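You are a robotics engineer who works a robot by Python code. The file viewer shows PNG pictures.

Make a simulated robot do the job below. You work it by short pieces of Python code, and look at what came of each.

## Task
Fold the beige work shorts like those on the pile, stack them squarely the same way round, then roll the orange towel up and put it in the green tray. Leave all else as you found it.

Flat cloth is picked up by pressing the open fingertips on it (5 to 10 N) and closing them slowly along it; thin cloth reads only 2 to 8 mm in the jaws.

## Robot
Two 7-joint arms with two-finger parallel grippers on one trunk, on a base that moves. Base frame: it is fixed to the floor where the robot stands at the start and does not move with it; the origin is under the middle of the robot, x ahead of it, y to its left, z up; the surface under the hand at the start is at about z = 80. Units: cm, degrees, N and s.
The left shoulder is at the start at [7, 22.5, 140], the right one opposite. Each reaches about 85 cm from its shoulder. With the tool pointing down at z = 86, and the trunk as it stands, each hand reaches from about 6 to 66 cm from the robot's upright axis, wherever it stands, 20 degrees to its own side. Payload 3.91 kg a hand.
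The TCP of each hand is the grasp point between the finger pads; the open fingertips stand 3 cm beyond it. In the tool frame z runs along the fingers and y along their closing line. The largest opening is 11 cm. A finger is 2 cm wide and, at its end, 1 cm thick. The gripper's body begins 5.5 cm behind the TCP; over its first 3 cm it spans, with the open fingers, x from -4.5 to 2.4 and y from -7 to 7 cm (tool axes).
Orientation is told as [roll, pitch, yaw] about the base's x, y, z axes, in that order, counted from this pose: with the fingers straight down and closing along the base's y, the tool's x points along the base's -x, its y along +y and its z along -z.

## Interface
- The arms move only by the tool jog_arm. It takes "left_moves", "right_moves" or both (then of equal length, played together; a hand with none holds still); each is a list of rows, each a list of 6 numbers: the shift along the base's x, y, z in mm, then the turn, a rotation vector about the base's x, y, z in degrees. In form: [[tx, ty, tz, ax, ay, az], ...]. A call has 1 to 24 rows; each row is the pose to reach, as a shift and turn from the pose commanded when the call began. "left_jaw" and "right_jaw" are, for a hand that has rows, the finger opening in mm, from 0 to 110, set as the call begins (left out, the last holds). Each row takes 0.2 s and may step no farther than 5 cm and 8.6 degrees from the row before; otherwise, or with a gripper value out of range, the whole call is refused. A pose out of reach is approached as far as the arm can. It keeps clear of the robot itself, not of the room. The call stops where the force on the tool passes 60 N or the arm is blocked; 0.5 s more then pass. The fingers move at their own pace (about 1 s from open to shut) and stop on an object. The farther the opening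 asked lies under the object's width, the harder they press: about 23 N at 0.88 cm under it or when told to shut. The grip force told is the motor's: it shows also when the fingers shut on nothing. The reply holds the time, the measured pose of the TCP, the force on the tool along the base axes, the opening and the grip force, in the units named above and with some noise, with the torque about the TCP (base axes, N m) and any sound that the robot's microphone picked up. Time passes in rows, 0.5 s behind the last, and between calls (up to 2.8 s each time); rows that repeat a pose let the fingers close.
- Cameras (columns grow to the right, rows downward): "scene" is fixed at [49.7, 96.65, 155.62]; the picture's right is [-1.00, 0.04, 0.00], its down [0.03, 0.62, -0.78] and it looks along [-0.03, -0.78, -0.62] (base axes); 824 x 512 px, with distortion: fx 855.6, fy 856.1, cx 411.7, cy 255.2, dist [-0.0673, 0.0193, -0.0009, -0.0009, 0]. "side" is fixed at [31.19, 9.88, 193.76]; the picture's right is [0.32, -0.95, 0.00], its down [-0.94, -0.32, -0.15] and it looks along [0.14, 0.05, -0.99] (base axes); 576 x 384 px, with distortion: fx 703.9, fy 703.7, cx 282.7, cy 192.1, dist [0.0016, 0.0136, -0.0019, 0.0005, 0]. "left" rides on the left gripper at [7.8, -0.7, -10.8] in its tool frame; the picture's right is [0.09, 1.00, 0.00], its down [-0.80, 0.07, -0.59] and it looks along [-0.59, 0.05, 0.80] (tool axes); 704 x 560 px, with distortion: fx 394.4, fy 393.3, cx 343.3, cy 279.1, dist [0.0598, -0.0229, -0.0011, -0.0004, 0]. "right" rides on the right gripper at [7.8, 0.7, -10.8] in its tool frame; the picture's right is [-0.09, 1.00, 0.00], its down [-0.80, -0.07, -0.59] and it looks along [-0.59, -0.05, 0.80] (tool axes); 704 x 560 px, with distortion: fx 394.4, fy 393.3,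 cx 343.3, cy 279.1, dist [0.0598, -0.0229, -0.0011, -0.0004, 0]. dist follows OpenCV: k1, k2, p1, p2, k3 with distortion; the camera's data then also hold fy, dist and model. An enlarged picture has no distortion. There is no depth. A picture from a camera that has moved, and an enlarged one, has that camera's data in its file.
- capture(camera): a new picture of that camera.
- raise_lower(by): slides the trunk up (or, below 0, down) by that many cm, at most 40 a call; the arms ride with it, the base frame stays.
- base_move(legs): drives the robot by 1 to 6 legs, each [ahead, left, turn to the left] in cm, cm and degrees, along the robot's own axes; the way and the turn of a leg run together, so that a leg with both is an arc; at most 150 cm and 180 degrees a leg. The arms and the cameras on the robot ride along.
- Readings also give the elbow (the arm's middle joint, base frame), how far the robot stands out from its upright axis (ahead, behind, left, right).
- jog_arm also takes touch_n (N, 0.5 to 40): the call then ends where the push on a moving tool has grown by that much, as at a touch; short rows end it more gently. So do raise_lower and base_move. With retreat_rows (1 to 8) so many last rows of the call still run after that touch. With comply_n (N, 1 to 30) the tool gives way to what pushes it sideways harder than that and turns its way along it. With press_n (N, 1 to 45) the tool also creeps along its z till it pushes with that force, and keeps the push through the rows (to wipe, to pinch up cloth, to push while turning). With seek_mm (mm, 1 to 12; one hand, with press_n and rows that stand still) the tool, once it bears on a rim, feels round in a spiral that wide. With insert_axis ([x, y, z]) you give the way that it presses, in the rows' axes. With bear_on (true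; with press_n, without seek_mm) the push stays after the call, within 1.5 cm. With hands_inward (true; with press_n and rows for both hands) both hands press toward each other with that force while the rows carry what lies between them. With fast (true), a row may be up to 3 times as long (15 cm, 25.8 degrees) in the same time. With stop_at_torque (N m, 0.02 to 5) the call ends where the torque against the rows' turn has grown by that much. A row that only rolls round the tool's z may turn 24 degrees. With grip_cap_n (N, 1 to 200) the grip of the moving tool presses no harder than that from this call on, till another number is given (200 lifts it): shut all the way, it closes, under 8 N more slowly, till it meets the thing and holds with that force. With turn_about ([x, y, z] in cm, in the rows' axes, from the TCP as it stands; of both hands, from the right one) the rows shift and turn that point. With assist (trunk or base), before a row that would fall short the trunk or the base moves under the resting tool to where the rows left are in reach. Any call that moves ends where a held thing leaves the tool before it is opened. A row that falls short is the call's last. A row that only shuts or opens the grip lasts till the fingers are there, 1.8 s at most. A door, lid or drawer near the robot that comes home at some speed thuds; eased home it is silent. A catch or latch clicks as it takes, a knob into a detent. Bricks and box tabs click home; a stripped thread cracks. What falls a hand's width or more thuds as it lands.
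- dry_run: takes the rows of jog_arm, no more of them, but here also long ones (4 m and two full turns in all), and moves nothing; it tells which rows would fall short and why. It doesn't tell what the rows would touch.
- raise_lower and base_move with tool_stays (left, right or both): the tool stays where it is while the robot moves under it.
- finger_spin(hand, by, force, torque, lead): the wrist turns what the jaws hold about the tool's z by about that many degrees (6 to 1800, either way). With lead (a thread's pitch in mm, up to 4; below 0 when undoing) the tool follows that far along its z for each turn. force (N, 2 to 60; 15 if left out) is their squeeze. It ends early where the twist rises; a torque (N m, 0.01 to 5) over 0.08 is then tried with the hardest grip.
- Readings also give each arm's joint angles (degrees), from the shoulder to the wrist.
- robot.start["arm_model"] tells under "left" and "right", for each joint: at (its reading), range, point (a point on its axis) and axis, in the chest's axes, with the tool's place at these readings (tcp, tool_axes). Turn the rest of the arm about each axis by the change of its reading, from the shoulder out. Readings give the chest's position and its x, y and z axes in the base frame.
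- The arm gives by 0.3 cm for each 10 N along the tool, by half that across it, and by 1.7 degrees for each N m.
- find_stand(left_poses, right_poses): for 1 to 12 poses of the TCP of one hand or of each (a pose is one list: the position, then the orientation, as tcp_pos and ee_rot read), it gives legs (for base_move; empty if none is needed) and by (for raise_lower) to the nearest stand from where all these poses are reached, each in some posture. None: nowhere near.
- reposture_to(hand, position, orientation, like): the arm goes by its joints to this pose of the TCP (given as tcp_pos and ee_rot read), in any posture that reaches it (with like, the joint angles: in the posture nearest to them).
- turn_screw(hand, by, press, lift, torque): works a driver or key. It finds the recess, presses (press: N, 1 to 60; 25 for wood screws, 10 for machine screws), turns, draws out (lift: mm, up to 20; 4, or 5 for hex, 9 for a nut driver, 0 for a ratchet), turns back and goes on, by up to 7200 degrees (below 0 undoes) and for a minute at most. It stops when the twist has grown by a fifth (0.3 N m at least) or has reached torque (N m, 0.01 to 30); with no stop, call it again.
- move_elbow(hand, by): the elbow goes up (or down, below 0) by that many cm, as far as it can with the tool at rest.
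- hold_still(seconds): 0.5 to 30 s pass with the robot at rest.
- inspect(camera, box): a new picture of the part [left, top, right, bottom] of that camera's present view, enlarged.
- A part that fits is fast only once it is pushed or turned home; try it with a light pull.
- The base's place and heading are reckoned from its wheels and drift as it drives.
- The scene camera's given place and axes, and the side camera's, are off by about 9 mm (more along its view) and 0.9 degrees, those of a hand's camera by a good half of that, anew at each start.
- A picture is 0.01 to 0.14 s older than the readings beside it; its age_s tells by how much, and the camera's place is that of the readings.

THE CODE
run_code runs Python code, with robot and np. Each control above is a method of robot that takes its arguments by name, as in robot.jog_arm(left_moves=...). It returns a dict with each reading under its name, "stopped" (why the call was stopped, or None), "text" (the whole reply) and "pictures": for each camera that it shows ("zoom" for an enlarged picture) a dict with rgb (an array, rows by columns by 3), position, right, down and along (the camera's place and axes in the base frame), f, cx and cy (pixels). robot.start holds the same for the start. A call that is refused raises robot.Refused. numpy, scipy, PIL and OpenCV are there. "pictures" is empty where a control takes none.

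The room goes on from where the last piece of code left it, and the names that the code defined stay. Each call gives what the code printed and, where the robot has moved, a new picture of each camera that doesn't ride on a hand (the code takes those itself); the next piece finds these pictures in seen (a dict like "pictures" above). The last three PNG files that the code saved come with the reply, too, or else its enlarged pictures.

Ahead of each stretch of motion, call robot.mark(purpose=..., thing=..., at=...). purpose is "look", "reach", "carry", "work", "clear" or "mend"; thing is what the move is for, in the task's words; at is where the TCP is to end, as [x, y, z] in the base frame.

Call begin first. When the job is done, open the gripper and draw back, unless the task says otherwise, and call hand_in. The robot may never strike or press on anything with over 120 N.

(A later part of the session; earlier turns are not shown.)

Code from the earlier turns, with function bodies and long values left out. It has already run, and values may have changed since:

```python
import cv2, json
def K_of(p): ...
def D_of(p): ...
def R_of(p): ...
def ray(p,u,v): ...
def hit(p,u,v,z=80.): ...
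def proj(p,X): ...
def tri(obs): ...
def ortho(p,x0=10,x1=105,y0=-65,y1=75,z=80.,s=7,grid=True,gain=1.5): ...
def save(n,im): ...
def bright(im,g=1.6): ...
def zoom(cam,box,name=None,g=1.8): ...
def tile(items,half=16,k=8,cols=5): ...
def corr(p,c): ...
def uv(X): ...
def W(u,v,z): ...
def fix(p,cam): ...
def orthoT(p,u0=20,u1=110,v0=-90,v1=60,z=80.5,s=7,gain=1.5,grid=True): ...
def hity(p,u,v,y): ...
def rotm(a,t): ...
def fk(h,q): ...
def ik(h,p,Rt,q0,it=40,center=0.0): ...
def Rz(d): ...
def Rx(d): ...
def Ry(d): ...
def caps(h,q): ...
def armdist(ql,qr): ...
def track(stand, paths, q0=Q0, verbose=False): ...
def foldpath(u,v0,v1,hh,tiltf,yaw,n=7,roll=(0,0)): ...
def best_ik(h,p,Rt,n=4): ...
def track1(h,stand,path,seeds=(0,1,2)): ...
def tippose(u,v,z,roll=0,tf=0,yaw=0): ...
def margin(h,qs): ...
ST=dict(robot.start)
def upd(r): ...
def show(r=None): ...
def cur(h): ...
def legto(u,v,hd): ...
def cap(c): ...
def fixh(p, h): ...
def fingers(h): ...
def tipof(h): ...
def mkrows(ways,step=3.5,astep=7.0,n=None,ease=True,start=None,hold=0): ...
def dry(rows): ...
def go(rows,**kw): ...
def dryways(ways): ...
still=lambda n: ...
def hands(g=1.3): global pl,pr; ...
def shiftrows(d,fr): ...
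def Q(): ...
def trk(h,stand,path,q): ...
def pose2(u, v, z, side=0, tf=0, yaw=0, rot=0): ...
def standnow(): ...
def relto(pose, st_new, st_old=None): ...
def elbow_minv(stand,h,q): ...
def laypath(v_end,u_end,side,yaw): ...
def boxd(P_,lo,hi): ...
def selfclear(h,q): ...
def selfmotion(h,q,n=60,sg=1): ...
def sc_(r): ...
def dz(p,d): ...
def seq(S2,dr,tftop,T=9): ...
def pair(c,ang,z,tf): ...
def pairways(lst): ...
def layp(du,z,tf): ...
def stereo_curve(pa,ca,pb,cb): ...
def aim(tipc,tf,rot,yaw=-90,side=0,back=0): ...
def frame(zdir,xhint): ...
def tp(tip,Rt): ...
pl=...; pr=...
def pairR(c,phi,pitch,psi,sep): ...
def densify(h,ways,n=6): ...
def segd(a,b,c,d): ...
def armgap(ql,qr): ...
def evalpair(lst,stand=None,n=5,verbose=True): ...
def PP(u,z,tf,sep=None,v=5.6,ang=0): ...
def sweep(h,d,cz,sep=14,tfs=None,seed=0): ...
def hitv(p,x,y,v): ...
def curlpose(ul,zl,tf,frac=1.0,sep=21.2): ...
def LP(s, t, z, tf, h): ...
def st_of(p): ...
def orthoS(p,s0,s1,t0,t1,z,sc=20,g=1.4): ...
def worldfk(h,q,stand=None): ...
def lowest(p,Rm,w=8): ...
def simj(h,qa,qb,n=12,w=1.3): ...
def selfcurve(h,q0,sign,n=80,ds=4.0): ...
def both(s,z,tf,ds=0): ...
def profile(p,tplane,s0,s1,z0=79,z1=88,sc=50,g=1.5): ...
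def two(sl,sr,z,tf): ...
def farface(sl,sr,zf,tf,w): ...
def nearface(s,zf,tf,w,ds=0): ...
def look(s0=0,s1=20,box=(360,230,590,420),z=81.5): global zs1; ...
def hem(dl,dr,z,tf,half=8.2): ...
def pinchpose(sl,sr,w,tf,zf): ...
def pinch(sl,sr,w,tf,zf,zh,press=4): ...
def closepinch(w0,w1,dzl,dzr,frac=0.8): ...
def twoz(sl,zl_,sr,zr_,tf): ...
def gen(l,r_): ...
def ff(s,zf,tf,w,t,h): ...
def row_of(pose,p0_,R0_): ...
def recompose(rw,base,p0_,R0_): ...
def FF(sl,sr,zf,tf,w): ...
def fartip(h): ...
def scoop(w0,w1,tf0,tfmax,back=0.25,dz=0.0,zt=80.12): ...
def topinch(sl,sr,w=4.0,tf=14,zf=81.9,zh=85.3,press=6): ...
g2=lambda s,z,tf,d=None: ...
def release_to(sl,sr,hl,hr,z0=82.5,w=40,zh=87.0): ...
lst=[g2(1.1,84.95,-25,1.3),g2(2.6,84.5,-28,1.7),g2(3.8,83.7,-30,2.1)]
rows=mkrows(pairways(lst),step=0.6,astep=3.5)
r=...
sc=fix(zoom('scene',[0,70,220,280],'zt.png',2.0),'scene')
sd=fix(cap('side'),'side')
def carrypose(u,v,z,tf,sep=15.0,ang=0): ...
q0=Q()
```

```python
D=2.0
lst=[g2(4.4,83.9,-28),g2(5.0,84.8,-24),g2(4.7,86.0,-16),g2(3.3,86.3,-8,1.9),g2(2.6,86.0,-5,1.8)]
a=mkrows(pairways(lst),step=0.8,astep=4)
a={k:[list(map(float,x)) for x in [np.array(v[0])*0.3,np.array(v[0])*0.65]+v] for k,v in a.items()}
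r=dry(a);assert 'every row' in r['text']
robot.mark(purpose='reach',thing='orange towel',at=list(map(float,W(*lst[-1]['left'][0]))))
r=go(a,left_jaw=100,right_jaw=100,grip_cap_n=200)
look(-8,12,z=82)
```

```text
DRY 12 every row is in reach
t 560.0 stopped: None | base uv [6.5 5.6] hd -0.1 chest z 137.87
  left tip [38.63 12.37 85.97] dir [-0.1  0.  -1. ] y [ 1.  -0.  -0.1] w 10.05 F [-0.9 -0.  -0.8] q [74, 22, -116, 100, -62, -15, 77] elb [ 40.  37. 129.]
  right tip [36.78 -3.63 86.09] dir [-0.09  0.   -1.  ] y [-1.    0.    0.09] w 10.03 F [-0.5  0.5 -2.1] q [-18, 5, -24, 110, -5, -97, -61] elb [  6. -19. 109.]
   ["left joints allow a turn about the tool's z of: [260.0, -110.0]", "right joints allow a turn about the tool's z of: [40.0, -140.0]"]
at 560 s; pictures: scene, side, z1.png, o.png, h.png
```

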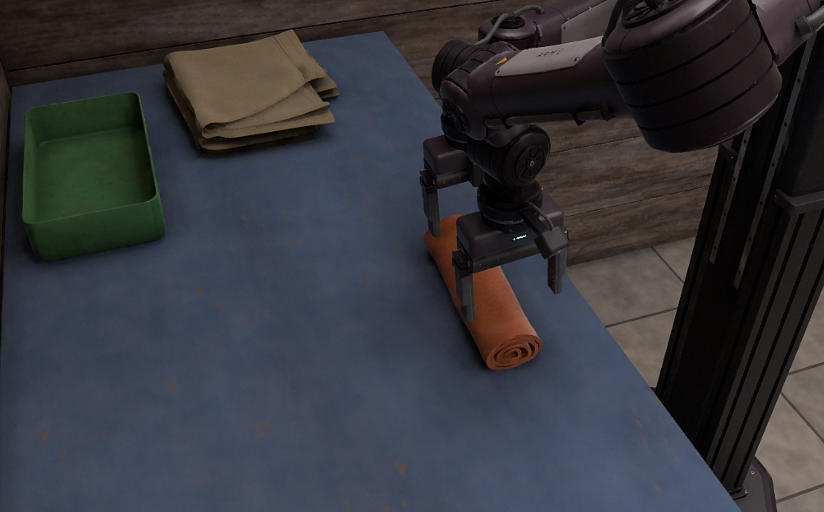

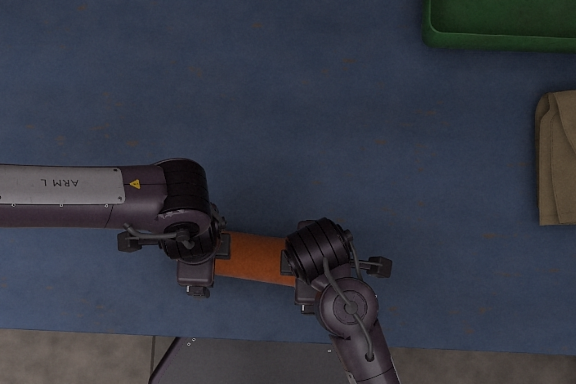

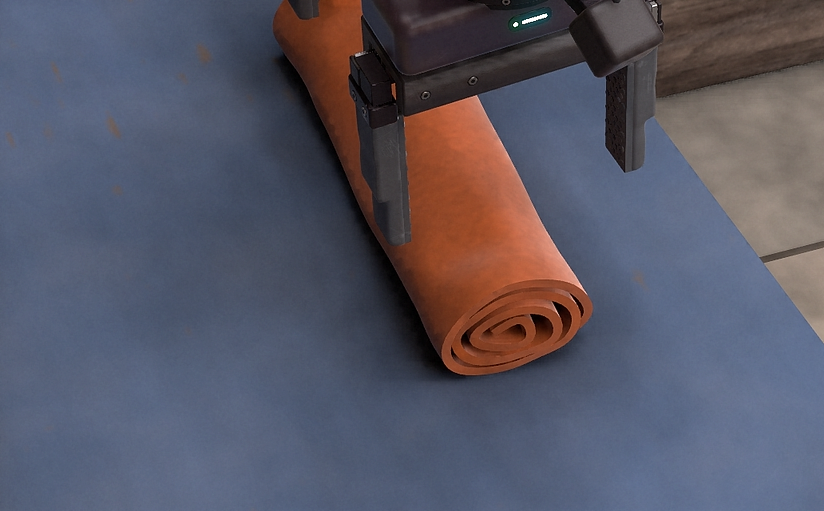

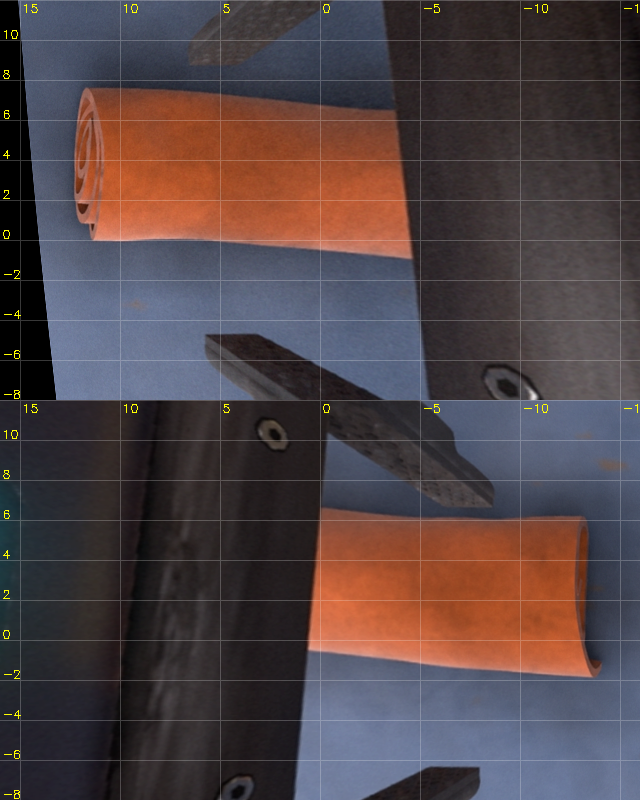

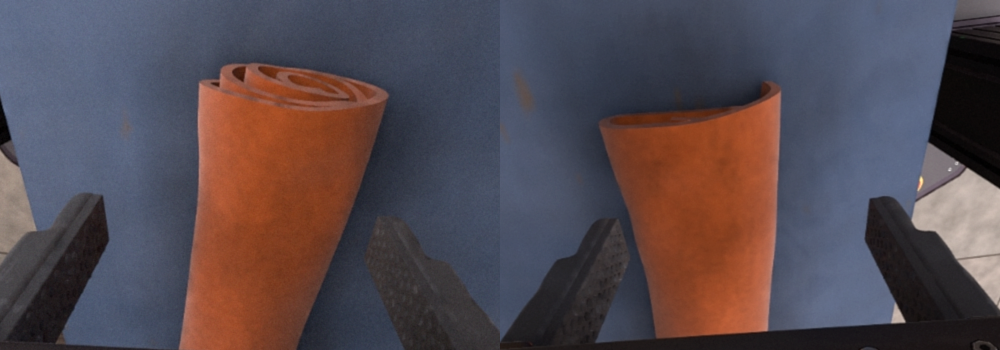

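```python
uc,vc=36+3.0,5.6-0.85
lst=[carrypose(uc-0.1,vc,84.6,-6,15,-4),carrypose(uc,vc,82.5,-6,15,-5),carrypose(uc,vc,80.85,-6,15,-5)]
rows=mkrows(pairways(lst),step=1.2,astep=4)
r=dry(rows);assert 'every row' in r['text']
robot.mark(purpose='reach',thing='orange towel',at=list(map(float,W(*lst[-1]['left'][0]))))
r=go(rows)
n=22
fr=np.clip(np.arange(1,n+1)/n,0,1)
r=go({'left_moves':shiftrows([0,0,-0.25],fr),'right_moves':shiftrows([0,0,-0.25],fr)},left_jaw=28,right_jaw=28,grip_cap_n=7.5)
print(r['left_grasp_force'],r['right_grasp_force'])
look(-8,12,z=82)
```

```text
DRY 7 every row is in reach
t 561.8 stopped: None | base uv [6.5 5.6] hd -0.1 chest z 137.87
  left tip [39.7  12.19 80.83] dir [-0.1   0.01 -0.99] y [ 0.99 -0.08 -0.1 ] w 10.05 F [-1.  -0.6 -0.3] q [69, 18, -119, 89, -56, -15, 67] elb [ 40.  35. 126.]
  right tip [38.3  -2.73 80.79] dir [-0.1   0.01 -0.99] y [-0.99  0.08  0.1 ] w 10.03 F [ 0.6  0.3 -0.7] q [-14, 3, -24, 98, -4, -89, -58] elb [  8. -18. 108.]
   ["left joints allow a turn about the tool's z of: [250.0, -120.0]", "right joints allow a turn about the tool's z of: [300.0, -180.0]"]
t 571.5 stopped: None | base uv [6.5 5.6] hd -0.1 chest z 137.88
  left tip [39.65 12.18 80.64] dir [-0.1   0.01 -0.99] y [ 0.99 -0.09 -0.1 ] w 3.15 F [-0.2 -0.3  2.6] q [68, 18, -119, 89, -56, -15, 66] elb [ 40.  36. 126.]
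  right tip [38.3  -2.72 80.69] dir [-0.1   0.01 -0.99] y [-0.99  0.09  0.1 ] w 3.17 F [-1.6  1.   4. ] q [-14, 3, -23, 98, -4, -89, -58] elb [  8. -18. 108.]
   ["left joints allow a turn about the tool's z of: [250.0, -120.0]", "right joints allow a turn about the tool's z of: [310.0, -180.0]"]
6.0 5.4
at 571 s; pictures: scene, side, z1.png, o.png, h.png
```

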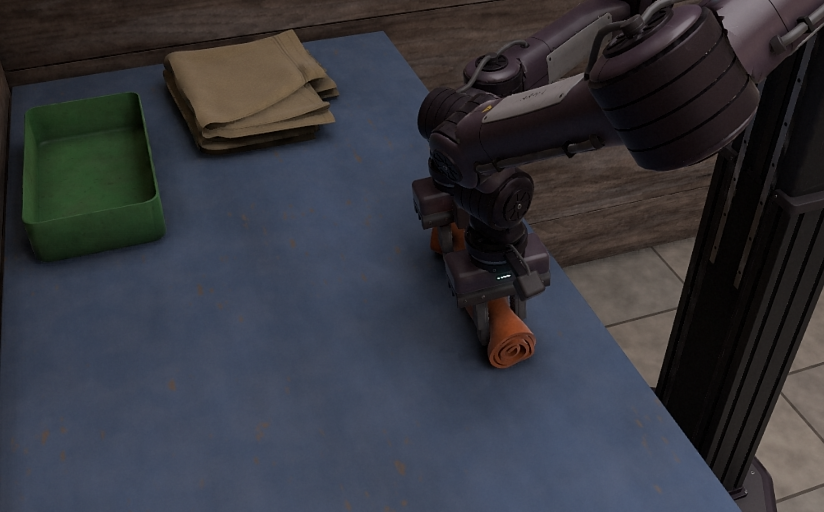

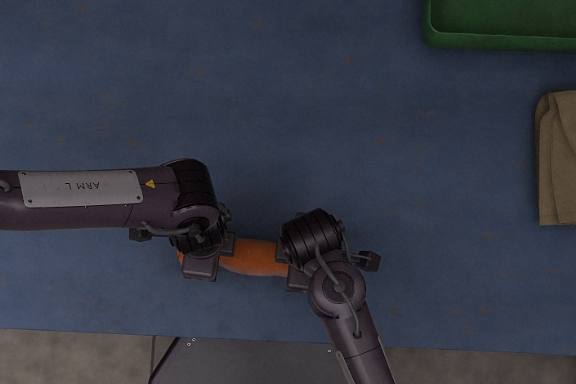

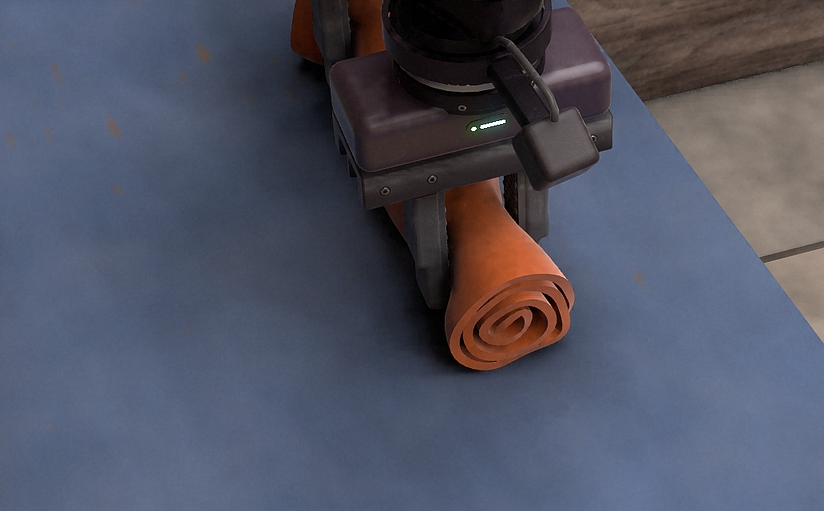

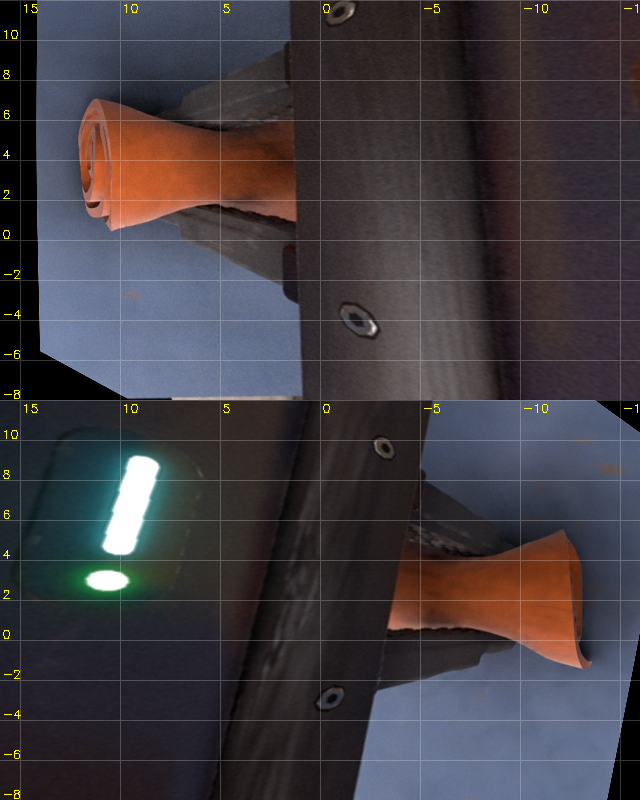

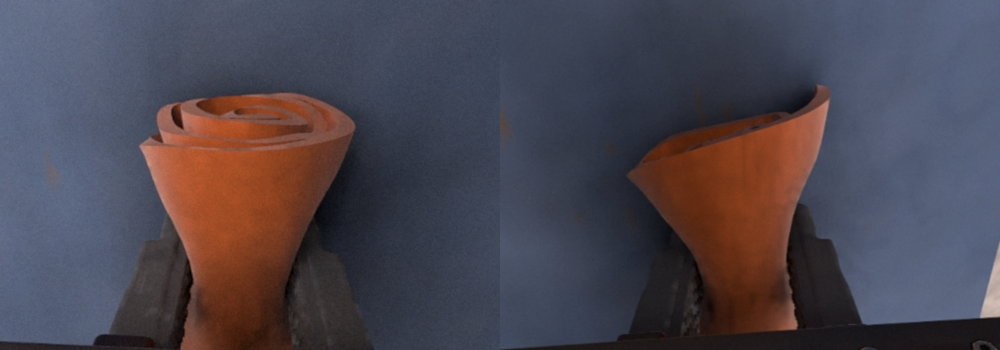

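```python
lst=[carrypose(uc,vc,83.5,-6,15,-5),carrypose(uc+1.5,vc,89,-2,15,-3),carrypose(uc+5,vc+0.85,94,4,15,0)]
rows=mkrows(pairways(lst),step=1.6,astep=3)
r=dry(rows);assert 'every row' in r['text']
robot.mark(purpose='carry',thing='orange towel',at=list(map(float,W(85,-31,84.3))))
r=go(rows)
z=zoom('scene',[330,170,570,370],'z1.png',1.6)
hands(1.2);save('h.png',np.hstack([bright(pl['rgb'],1.2)[:350,100:600],bright(pr['rgb'],1.2)[:350,100:600]]))
z=zoom('scene',[330,170,570,370],'z1.png',1.6)
```

```text
DRY 11 every row is in reach
t 574.3 stopped: None | base uv [6.5 5.6] hd -0.1 chest z 138.02
  left tip [44.01 13.16 93.96] dir [ 0.07 -0.   -1.  ] y [1.   0.   0.07] w 2.94 F [-0.7 -1.  -1.7] q [83, 27, -112, 110, -68, -19, 82] elb [ 41.  40. 134.]
  right tip [44.04 -1.84 93.85] dir [ 0.07 -0.01 -1.  ] y [-1.   -0.   -0.07] w 3.06 F [-0.9  0.1 -2. ] q [-7, 4, -27, 114, -6, -102, -57] elb [ 11. -18. 108.]
   ["left joints allow a turn about the tool's z of: [270.0, -90.0]", "right joints allow a turn about the tool's z of: [30.0, -110.0]"]
at 575 s; pictures: scene, side, r.png, h.png, z1.png
```

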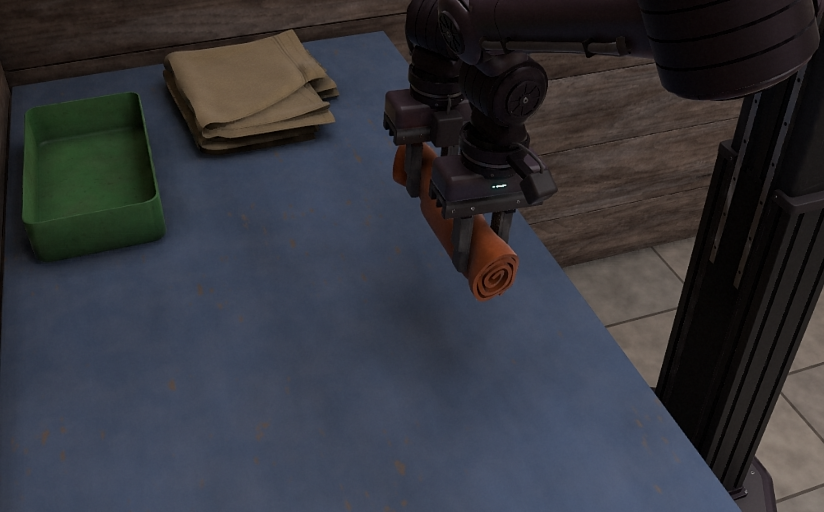

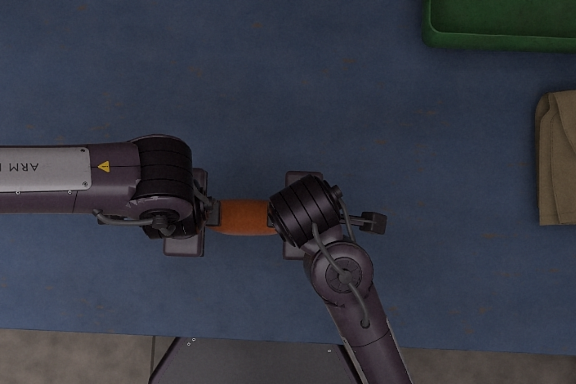

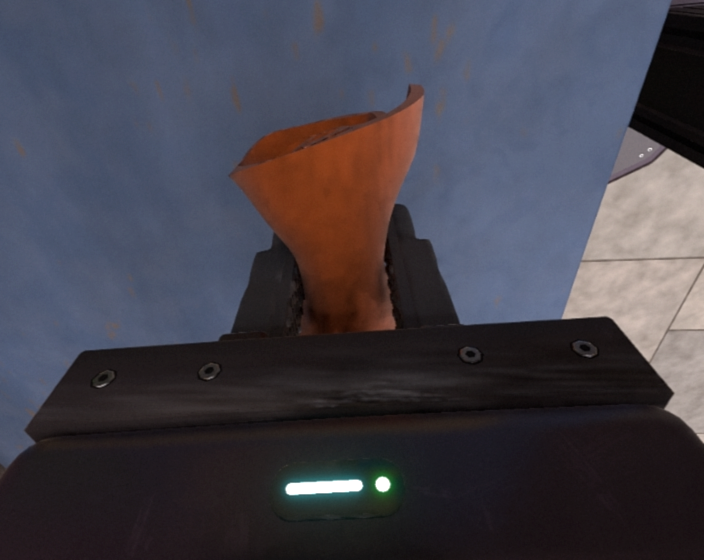

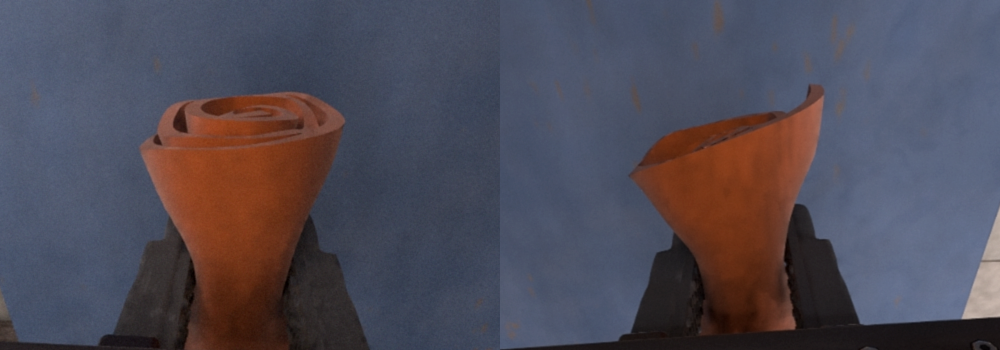

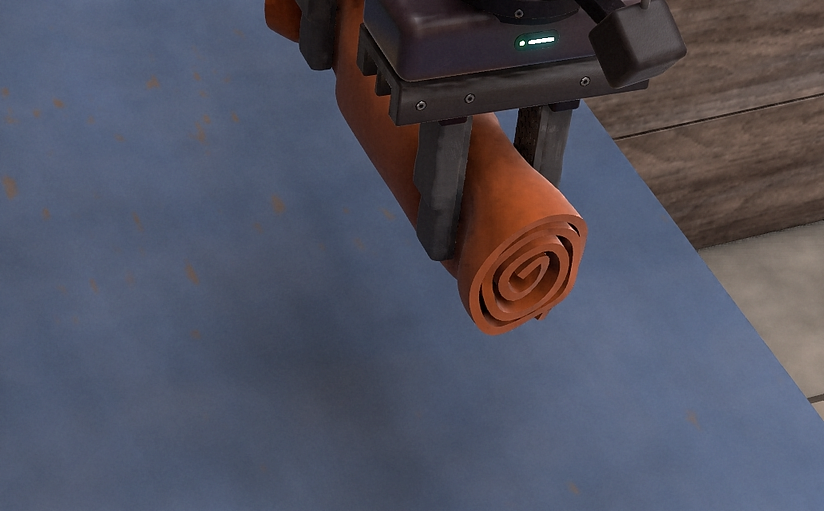

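```python
leg=legto(22.5,-38.4,0);print(leg)
r=upd(robot.base_move(legs=[leg]));show(r);print(r['text'][:600])
```

```text
[16.061991502717078, -44.01854976113628, 0.10000000000000142]
t 577.7 stopped: None | base uv [ 22.4 -39.7] hd 0.2 chest z 138.03
  left tip [ 60.38 -32.36  93.98] dir [ 0.07  0.   -1.  ] y [1.   0.01 0.07] w 2.94 F [-1.4 -0.7 -0.9] q [83, 27, -112, 110, -68, -19, 82] elb [ 57.  -5. 134.]
  right tip [ 60.47 -47.37  93.83] dir [ 0.07 -0.   -1.  ] y [-1.   -0.01 -0.07] w 3.06 F [ 0.6  1.7 -1. ] q [-7, 5, -27, 114, -6, -102, -57] elb [ 28. -64. 108.]
t: 577.7
left_tcp_pos: [66.87, -13.95, 96.97]
left_ee_rot: [4.3, 0.1, -72.9]
left_ft_force: [-1.1, -1.1, -0.9]
left_ft_torque: [0.02, -0.11, 0.24]
left_gripper_width: 2.94
left_grasp_force: 3.8
left_joint angles: [83.1, 27.0, -111.8, 110.1, -67.6, -18.6, 81.8]
left_elbow: [56.0, 11.0, 134.0]
right_tcp_pos: [71.23, -28.29, 96.82]
right_ee_rot: [-3.9, 0.3, 107.1]
right_ft_force: [0.1, 1.8, -1.0]
right_ft_torque: [-0.17, -0.13, -0.22]
right_gripper_width: 3.06
right_grasp_force: 5.5
right_joint angles: [-7.0, 4.6, -26.9, 114.1, -6.3, -102.4, -57.0]
right_elbow: [44.8, -53.4, 108.1]
trunk travel l
at 578 s; pictures: scene, side
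```

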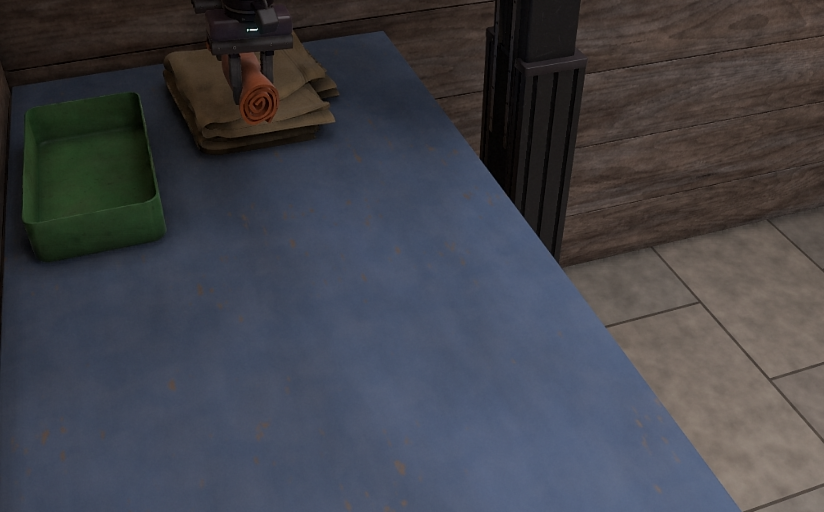

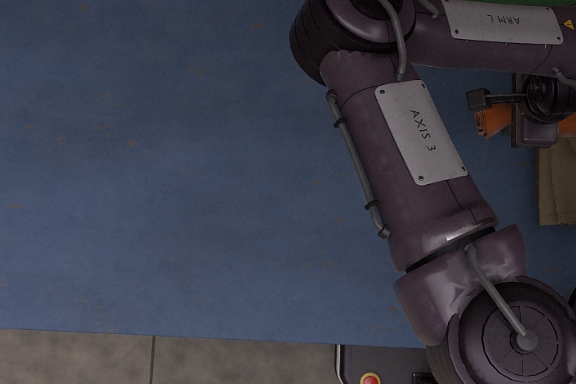

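```python
lst=[carrypose(72,-39.2,94.2,7),carrypose(85,-38.5,93,9)]
o=evalpair(lst)
rows=mkrows(pairways(lst),step=2.4,astep=3)
r=dry(rows)
if 'every row' in r['text']:
    robot.mark(purpose='carry',thing='orange towel',at=list(map(float,W(85,-31,84.3))))
    r=go(rows)
    hands(1.4)
    save('o.png',np.hstack([orthoT(pl,68,102,-40,-14,z=86.5,s=14,gain=1.5),orthoT(pr,68,102,-64,-38,z=86.5,s=14,gain=1.5)]))
```

```text
err 0.05 0.05
   [  79   24 -103   87  -69  -15   61] [ 11  -1 -23  94   1 -98 -67] gap 5.0 [23.6 16.9] [ 7.1 11. ]
   [ 74   9 -95  45 -67 -11  35] [ 34  -7 -17  59  -8 -85 -64] gap 5.0 [21.  16.8] [ 8.8 11.9]
DRY 12 every row is in reach
t 581.8 stopped: None | base uv [ 22.7 -39.9] hd 0.2 chest z 138.15
  left tip [ 85.03 -30.79  92.9 ] dir [ 0.15 -0.01 -0.99] y [0.99 0.   0.15] w 2.94 F [-1.3 -1.   0.3] q [82, 9, -112, 52, -60, 1, 46] elb [ 59. -14. 133.]
  right tip [ 85.04 -45.75  93.06] dir [ 0.15 -0.01 -0.99] y [-0.99 -0.   -0.15] w 2.94 F [-1.3  2.  -3.2] q [33, -7, -17, 62, -8, -86, -63] elb [ 47. -58. 114.]
   ["left joints allow a turn about the tool's z of: [240.0, -280.0]", "right joints allow a turn about the tool's z of: [70.0, -240.0]"]
at 582 s; pictures: scene, side, l.png, r.png, o.png
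```

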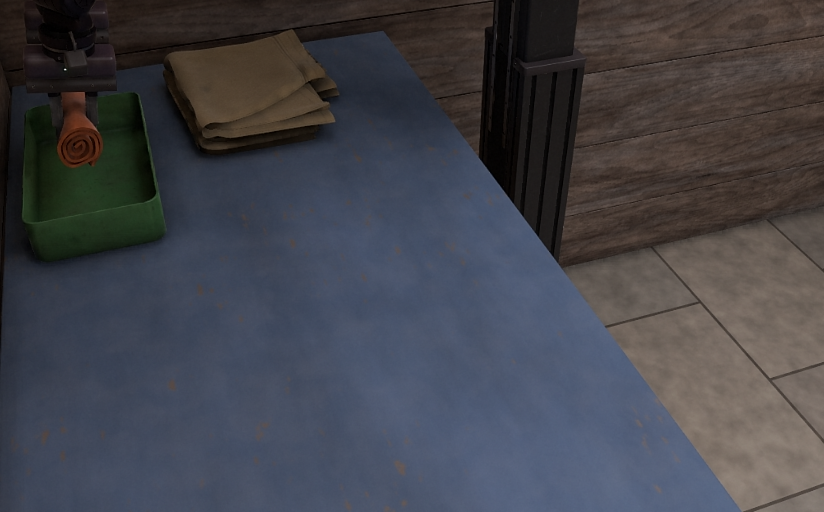

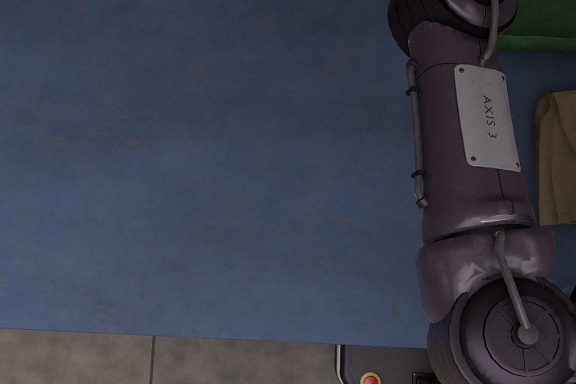

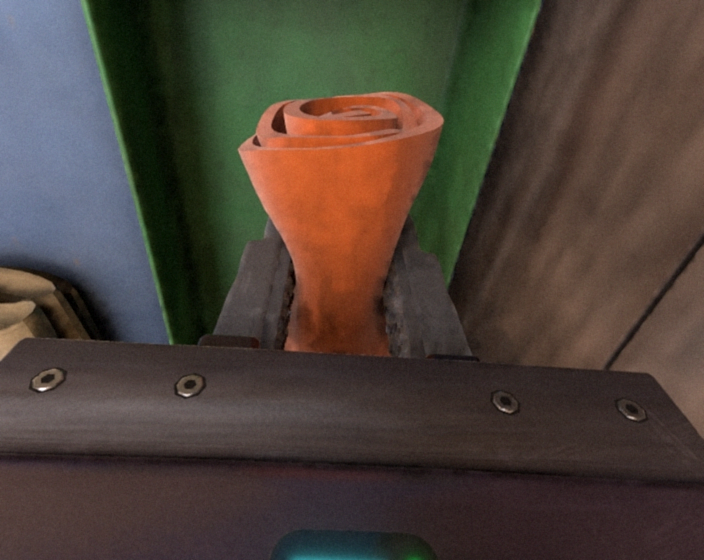

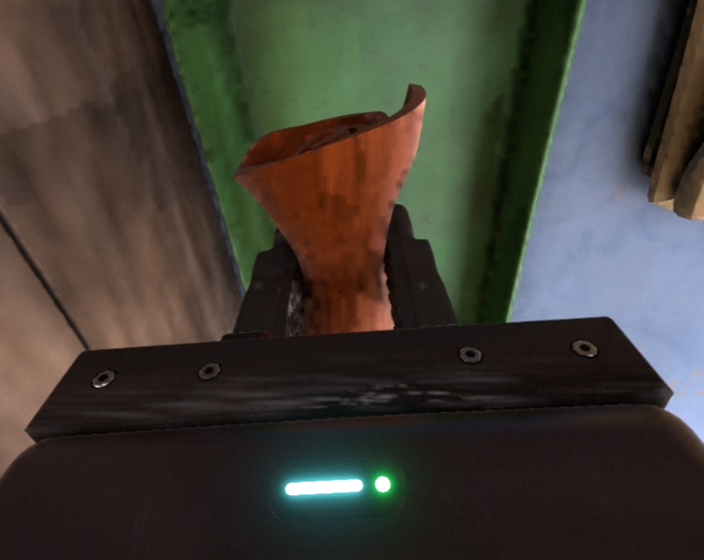

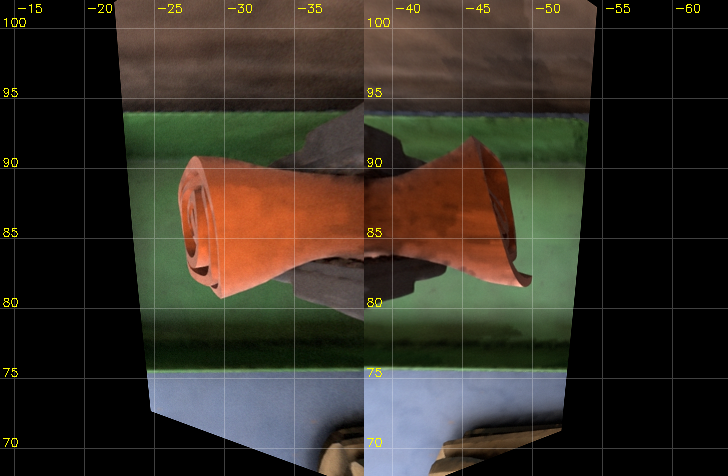

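```python
sc=fix(zoom('scene',[0,60,200,240],'zt.png',2.2),'scene')
im=bright(sc['rgb'],2.2).copy()
def dot(X,c):
    q=proj(sc,np.array([W(*X)]))[0];cv2.circle(im,(int(q[0]),int(q[1])),3,c,-1)
for h in('left','right'):
    p,Rt=cur(h);w=ST[h+'_gripper_width']
    for sy in(-1,1):
        for zz in(3,-5.5):
            dot(p+Rt@np.array([1,sy*(w/2+1),zz]),(255,255,0))
    for sy in(-1,1): dot(p+Rt@np.array([2.4,sy*7,-5.5]),(0,255,255))
for u in(76,93.8):
    for v in(-22.3,-55): dot((u,v,86.5),(255,0,255))
save('zt.png',im)
save('o.png',np.hstack([orthoT(pl,68,102,-40,-14,z=80.5,s=14,gain=2.2),orthoT(pr,68,102,-64,-38,z=80.5,s=14,gain=1.8)]))
```

```text
at 582 s; pictures: zt.png, o.png
```

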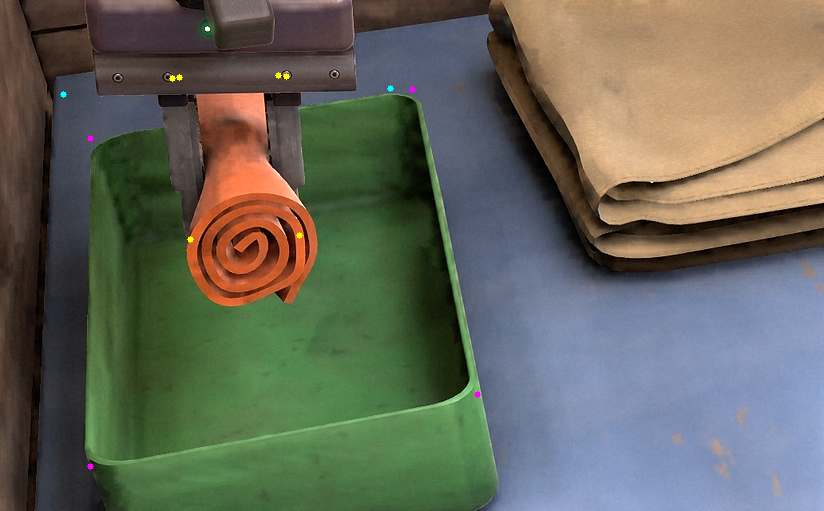

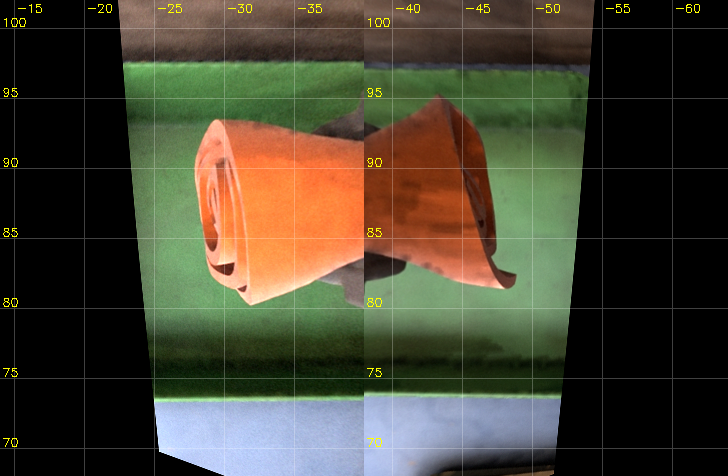

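```python
lst=[carrypose(86.0,-38.6,88.5,11),carrypose(86.8,-38.6,84.0,12),carrypose(86.3,-38.6,82.5,13),carrypose(85.3,-38.6,81.5,13)]
o=evalpair(lst)
rows=mkrows(pairways(lst),step=0.9,astep=3)
r=dry(rows)
```

```text
err 0.04 0.04
   [ 67   5 -88  36 -61 -17  25] [ 37  -4 -22  49 -23 -73 -47] gap 5.0 [19.2 16.3] [10.8 11.8]
   [ 58  -1 -62  20 -50 -34  -4] [ 44  -4 -30  32 -26 -60 -39] gap 5.0 [16.  14.7] [12.6 12.8]
   [ 48   1 -43  29 -38 -49 -22] [ 43  -3 -33  31 -26 -56 -37] gap 5.0 [14.6 13.4] [12.5 13.1]
   [ 43   2 -39  34 -34 -52 -28] [ 42  -2 -35  33 -27 -56 -35] gap 5.0 [13.7 13.2] [12.3 13.1]
DRY 16 every row is in reach
at 582 s; pictures: scene, side
```

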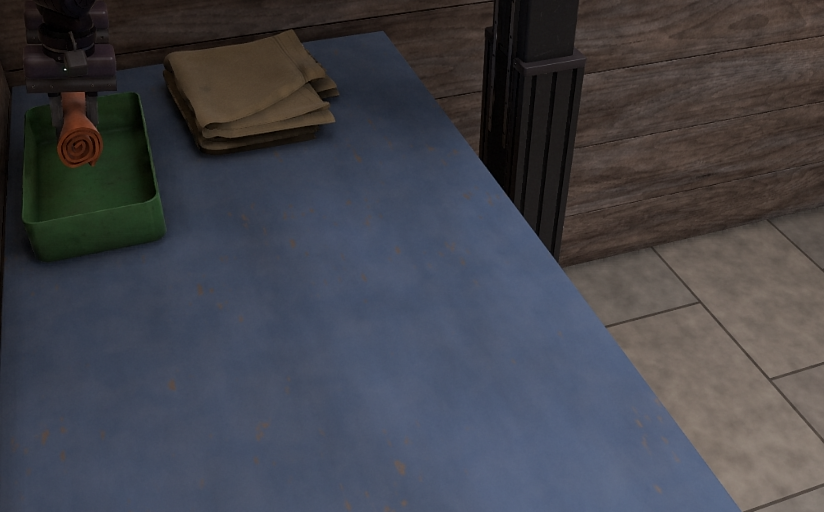

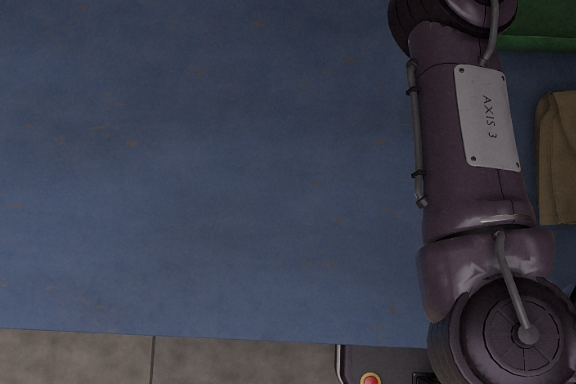

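```python
robot.mark(purpose='carry',thing='orange towel',at=list(map(float,W(84.6,-31.1,84.4))))
r=upd(robot.raise_lower(by=-7));show(r)
lst=[carrypose(86.3,-38.6,83.8,11),carrypose(86.1,-38.6,82.5,12),carrypose(85.2,-38.6,81.5,13)]
o=evalpair(lst)
rows=mkrows(pairways(lst),step=0.7,astep=3)
r=dry(rows)
if 'every row' in r['text']:
    r=go(rows,touch_n=9)
    hands(1.4)
    sc=fix(zoom('scene',[0,90,200,270],'zt.png',2.2),'scene')
```

```text
t 583.2 stopped: None | base uv [ 22.7 -39.9] hd 0.2 chest z 130.99
  left tip [ 85.01 -30.84  86.  ] dir [ 0.15 -0.01 -0.99] y [0.99 0.   0.15] w 2.94 F [-1.4 -0.6 -0.9] q [83, 9, -114, 52, -59, 3, 48] elb [ 59. -15. 127.]
  right tip [ 85.01 -45.73  86.1 ] dir [ 0.15 -0.01 -0.99] y [-0.99 -0.   -0.15] w 2.94 F [ 0.5 -0.6 -1.9] q [33, -7, -18, 62, -6, -86, -65] elb [ 47. -58. 107.]
err 0.05 0.04
   [ 70   7 -90  40 -64 -16  28] [ 37  -4 -19  53 -22 -78 -49] gap 5.0 [20.1 16.4] [10.5 11.5]
   [ 63   8 -74  39 -63 -29  18] [ 39  -1 -24  50 -33 -72 -35] gap 5.0 [19.4 15.3] [12.  11.3]
   [ 57  10 -64  45 -61 -39  13] [ 39   1 -29  51 -40 -69 -26] gap 5.0 [18.9 14.3] [12.9 11.3]
DRY 10 every row is in reach
t 585.9 stopped: None | base uv [ 22.7 -39.9] hd 0.2 chest z 130.99
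  left tip [ 85.24 -31.11  81.45] dir [ 0.23 -0.   -0.97] y [0.97 0.   0.23] w 2.97 F [ 1.  -1.5  3.5] q [78, 8, -115, 51, -52, -3, 48] elb [ 59. -15. 124.]
  right tip [ 85.15 -46.13  81.45] dir [ 0.22  0.01 -0.97] y [-0.97 -0.   -0.22] w 2.97 F [ 1.3  1.2 -0.1] q [30, -5, -20, 59, -6, -76, -64] elb [ 46. -59. 106.]
   ["left joints allow a turn about the tool's z of: [240.0, -260.0]", "right joints allow a turn about the tool's z of: [50.0, -240.0]"]
at 586 s; pictures: scene, side, l.png, r.png, zt.png
```

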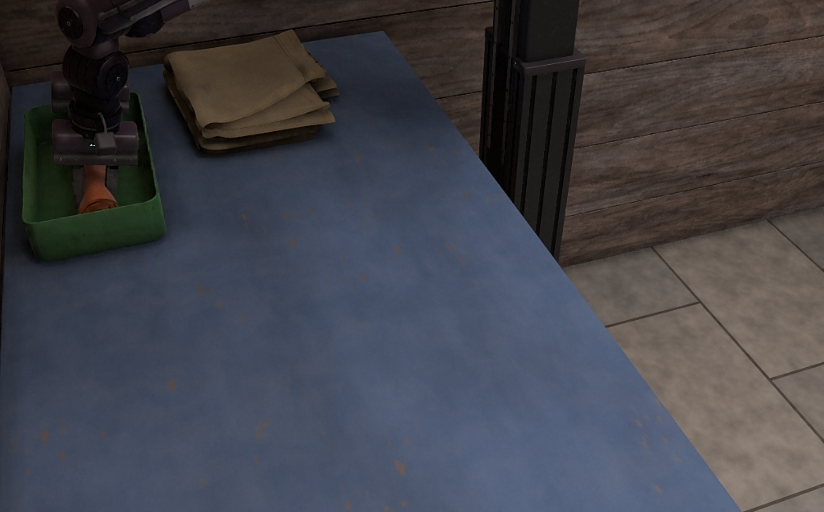

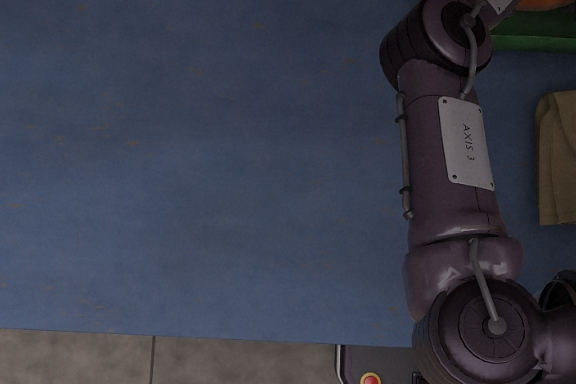

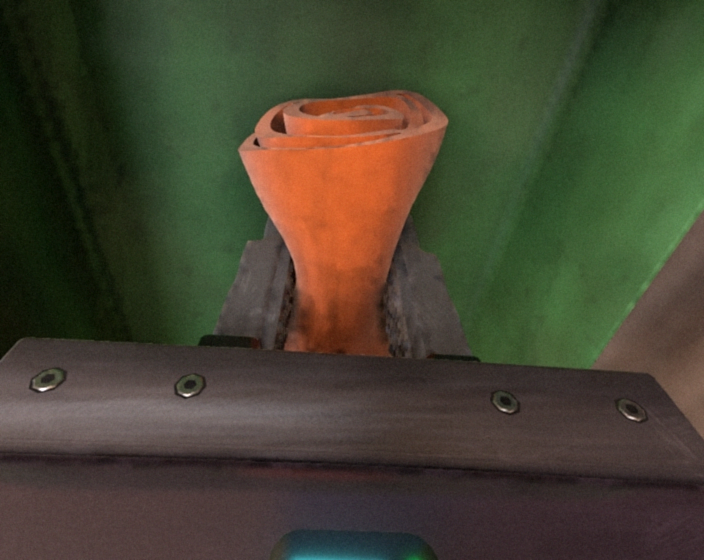

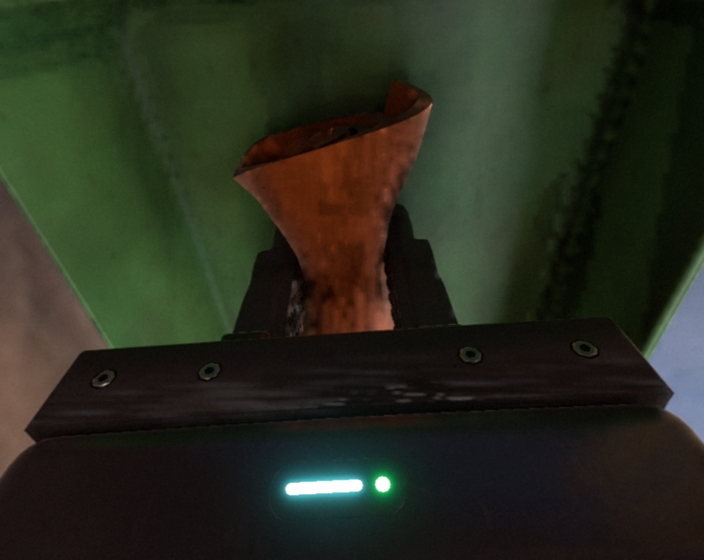

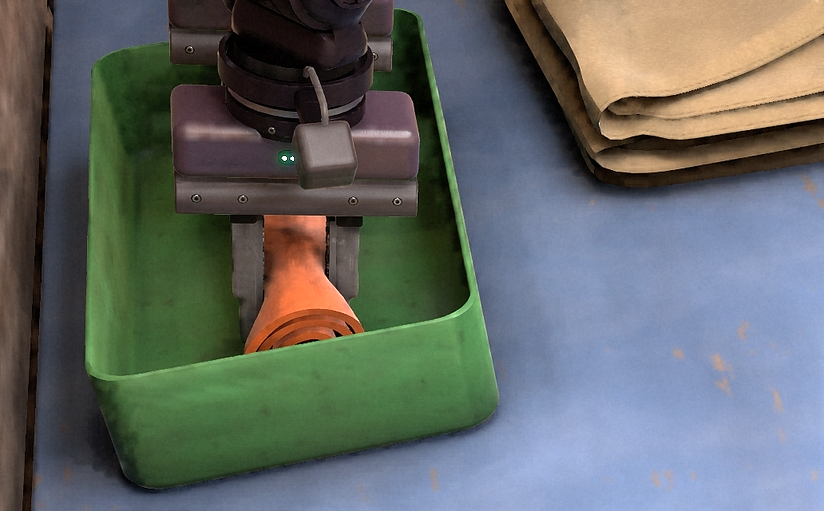

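```python
lst=[carrypose(85.0,-38.6,81.6,13),carrypose(84.8,-38.6,81.9,12),carrypose(84.8,-38.6,82.1,11)]
rows=mkrows(pairways(lst),n=6)
r=dry(rows);assert 'every row' in r['text']
robot.mark(purpose='clear',thing='orange towel',at=list(map(float,W(*carrypose(82,-38.6,97,8)['left'][0]))))
r=go(rows,left_jaw=84,right_jaw=84,grip_cap_n=200)
hands(1.4)
sc=fix(zoom('scene',[0,90,200,270],'zt.png',2.2),'scene')
```

```text
DRY 6 every row is in reach
t 587.6 stopped: None | base uv [ 22.7 -39.9] hd 0.2 chest z 130.98
  left tip [ 84.75 -31.05  82.08] dir [ 0.19  0.01 -0.98] y [ 0.98 -0.    0.19] w 8.35 F [ 0.4 -1.  -0.9] q [79, 7, -115, 50, -55, -1, 47] elb [ 59. -15. 124.]
  right tip [ 84.89 -46.13  82.06] dir [ 0.2  -0.   -0.98] y [-0.98  0.   -0.2 ] w 8.37 F [ 0.2 -0.6 -2.2] q [30, -6, -20, 59, -6, -78, -64] elb [ 46. -59. 106.]
   ["left joints allow a turn about the tool's z of: [240.0, -270.0]", "right joints allow a turn about the tool's z of: [50.0, -240.0]"]
at 588 s; pictures: scene, side, l.png, r.png, zt.png
```

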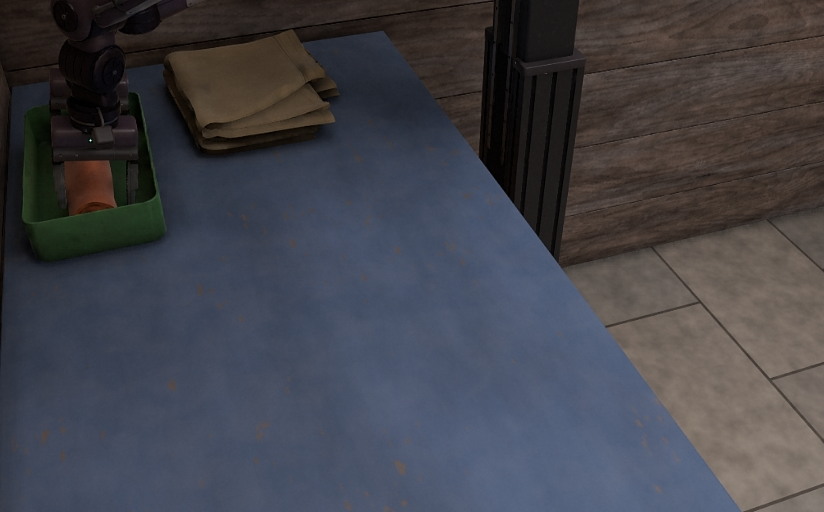

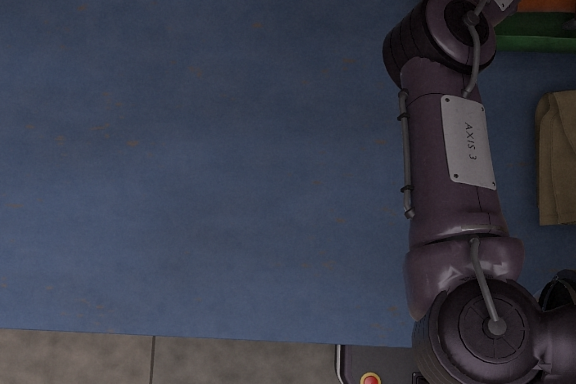

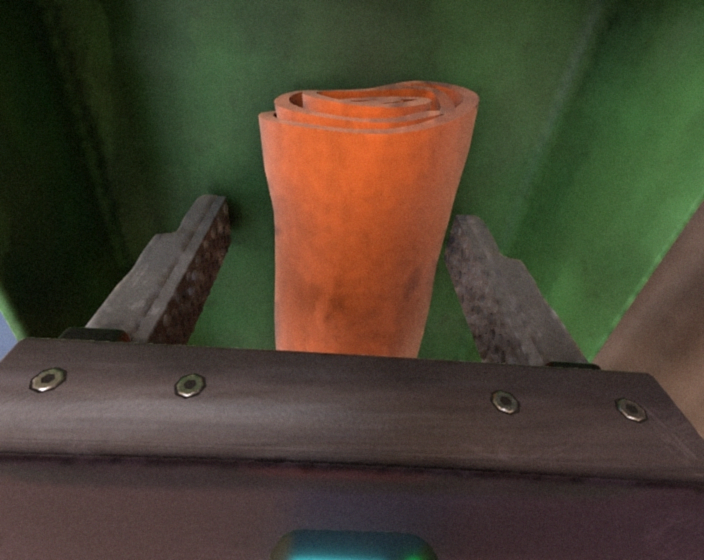

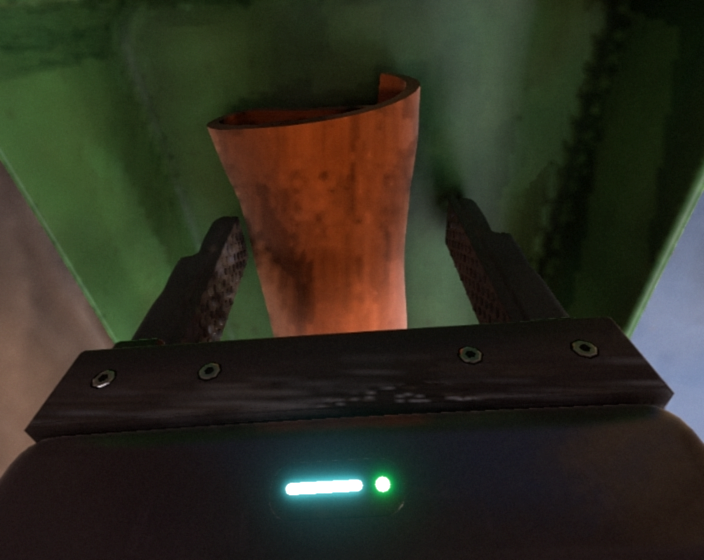

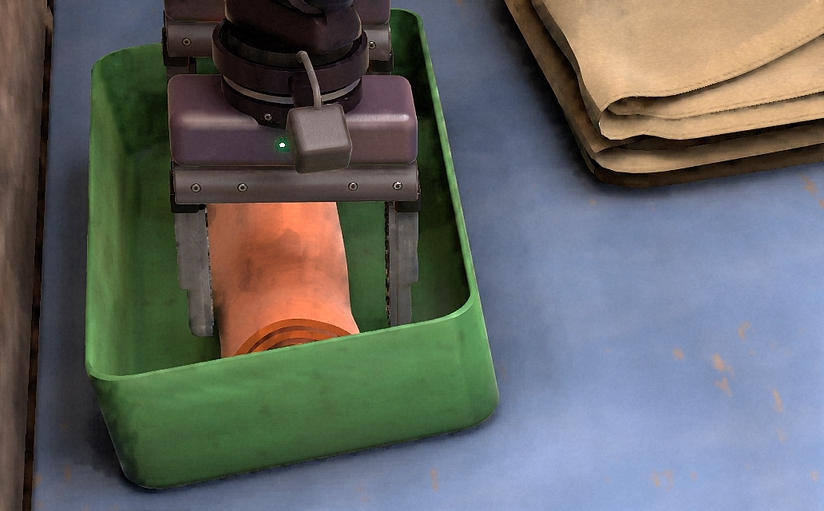

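```python
lst=[carrypose(85.2,-38.6,84.5,11),carrypose(85.0,-38.6,90,11),carrypose(82,-38.6,97,12),carrypose(74,-38.6,102,14)]
o=evalpair(lst)
rows=mkrows(pairways(lst),step=2.2,astep=3)
r=dry(rows)
if 'every row' in r['text']:
    robot.mark(purpose='clear',thing='orange towel',at=list(map(float,W(*lst[-1]['left'][0]))))
    r=go(rows)
    hands(1.4)
    sc=fix(zoom('scene',[0,20,360,270],'zt.png',2.0),'scene')
```

```text
err 0.01 0.59
   [ 69  10 -87  46 -66 -20  30] [ 34  -4 -19  58 -24 -80 -47] gap 5.0 [20.9 16.2] [10.  11.1]
   [ 72  14 -80  53 -74 -23  34] [ 35  -6 -14  65 -35 -89 -40] gap 5.0 [22.2 16. ] [9.7 9.7]
   [ 85  21 -92  73 -78 -13  51] [  29   -9  -12   83  -25 -103  -51] gap 5.0 [24.8 16.7] [6.8 9.2]
   [ 100   28 -104  101  -75   -6   72] [  19   -2  -24  107    0 -112  -65] gap 5.1 [22.6 17. ] [7.2 9.6]
DRY 13 every row is in reach
t 590.8 stopped: None | base uv [ 22.7 -39.9] hd 0.2 chest z 131.06
  left tip [ 73.98 -31.04 102.01] dir [ 0.24 -0.   -0.97] y [ 0.97 -0.    0.24] w 8.35 F [ 0.3 -0.4 -0.9] q [103, 28, -107, 103, -73, -5, 74] elb [ 56.  -5. 137.]
  right tip [ 73.95 -46.1  102.05] dir [ 0.24 -0.   -0.97] y [-0.97 -0.   -0.24] w 8.37 F [ 0.5  0.2 -0.4] q [19, -6, -20, 107, -9, -115, -61] elb [ 41. -58. 104.]
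   ["left joints allow a turn about the tool's z of: [260.0, -100.0]", "right joints allow a turn about the tool's z of: [20.0, -20.0]"]
at 591 s; pictures: scene, side, l.png, r.png, zt.png
```

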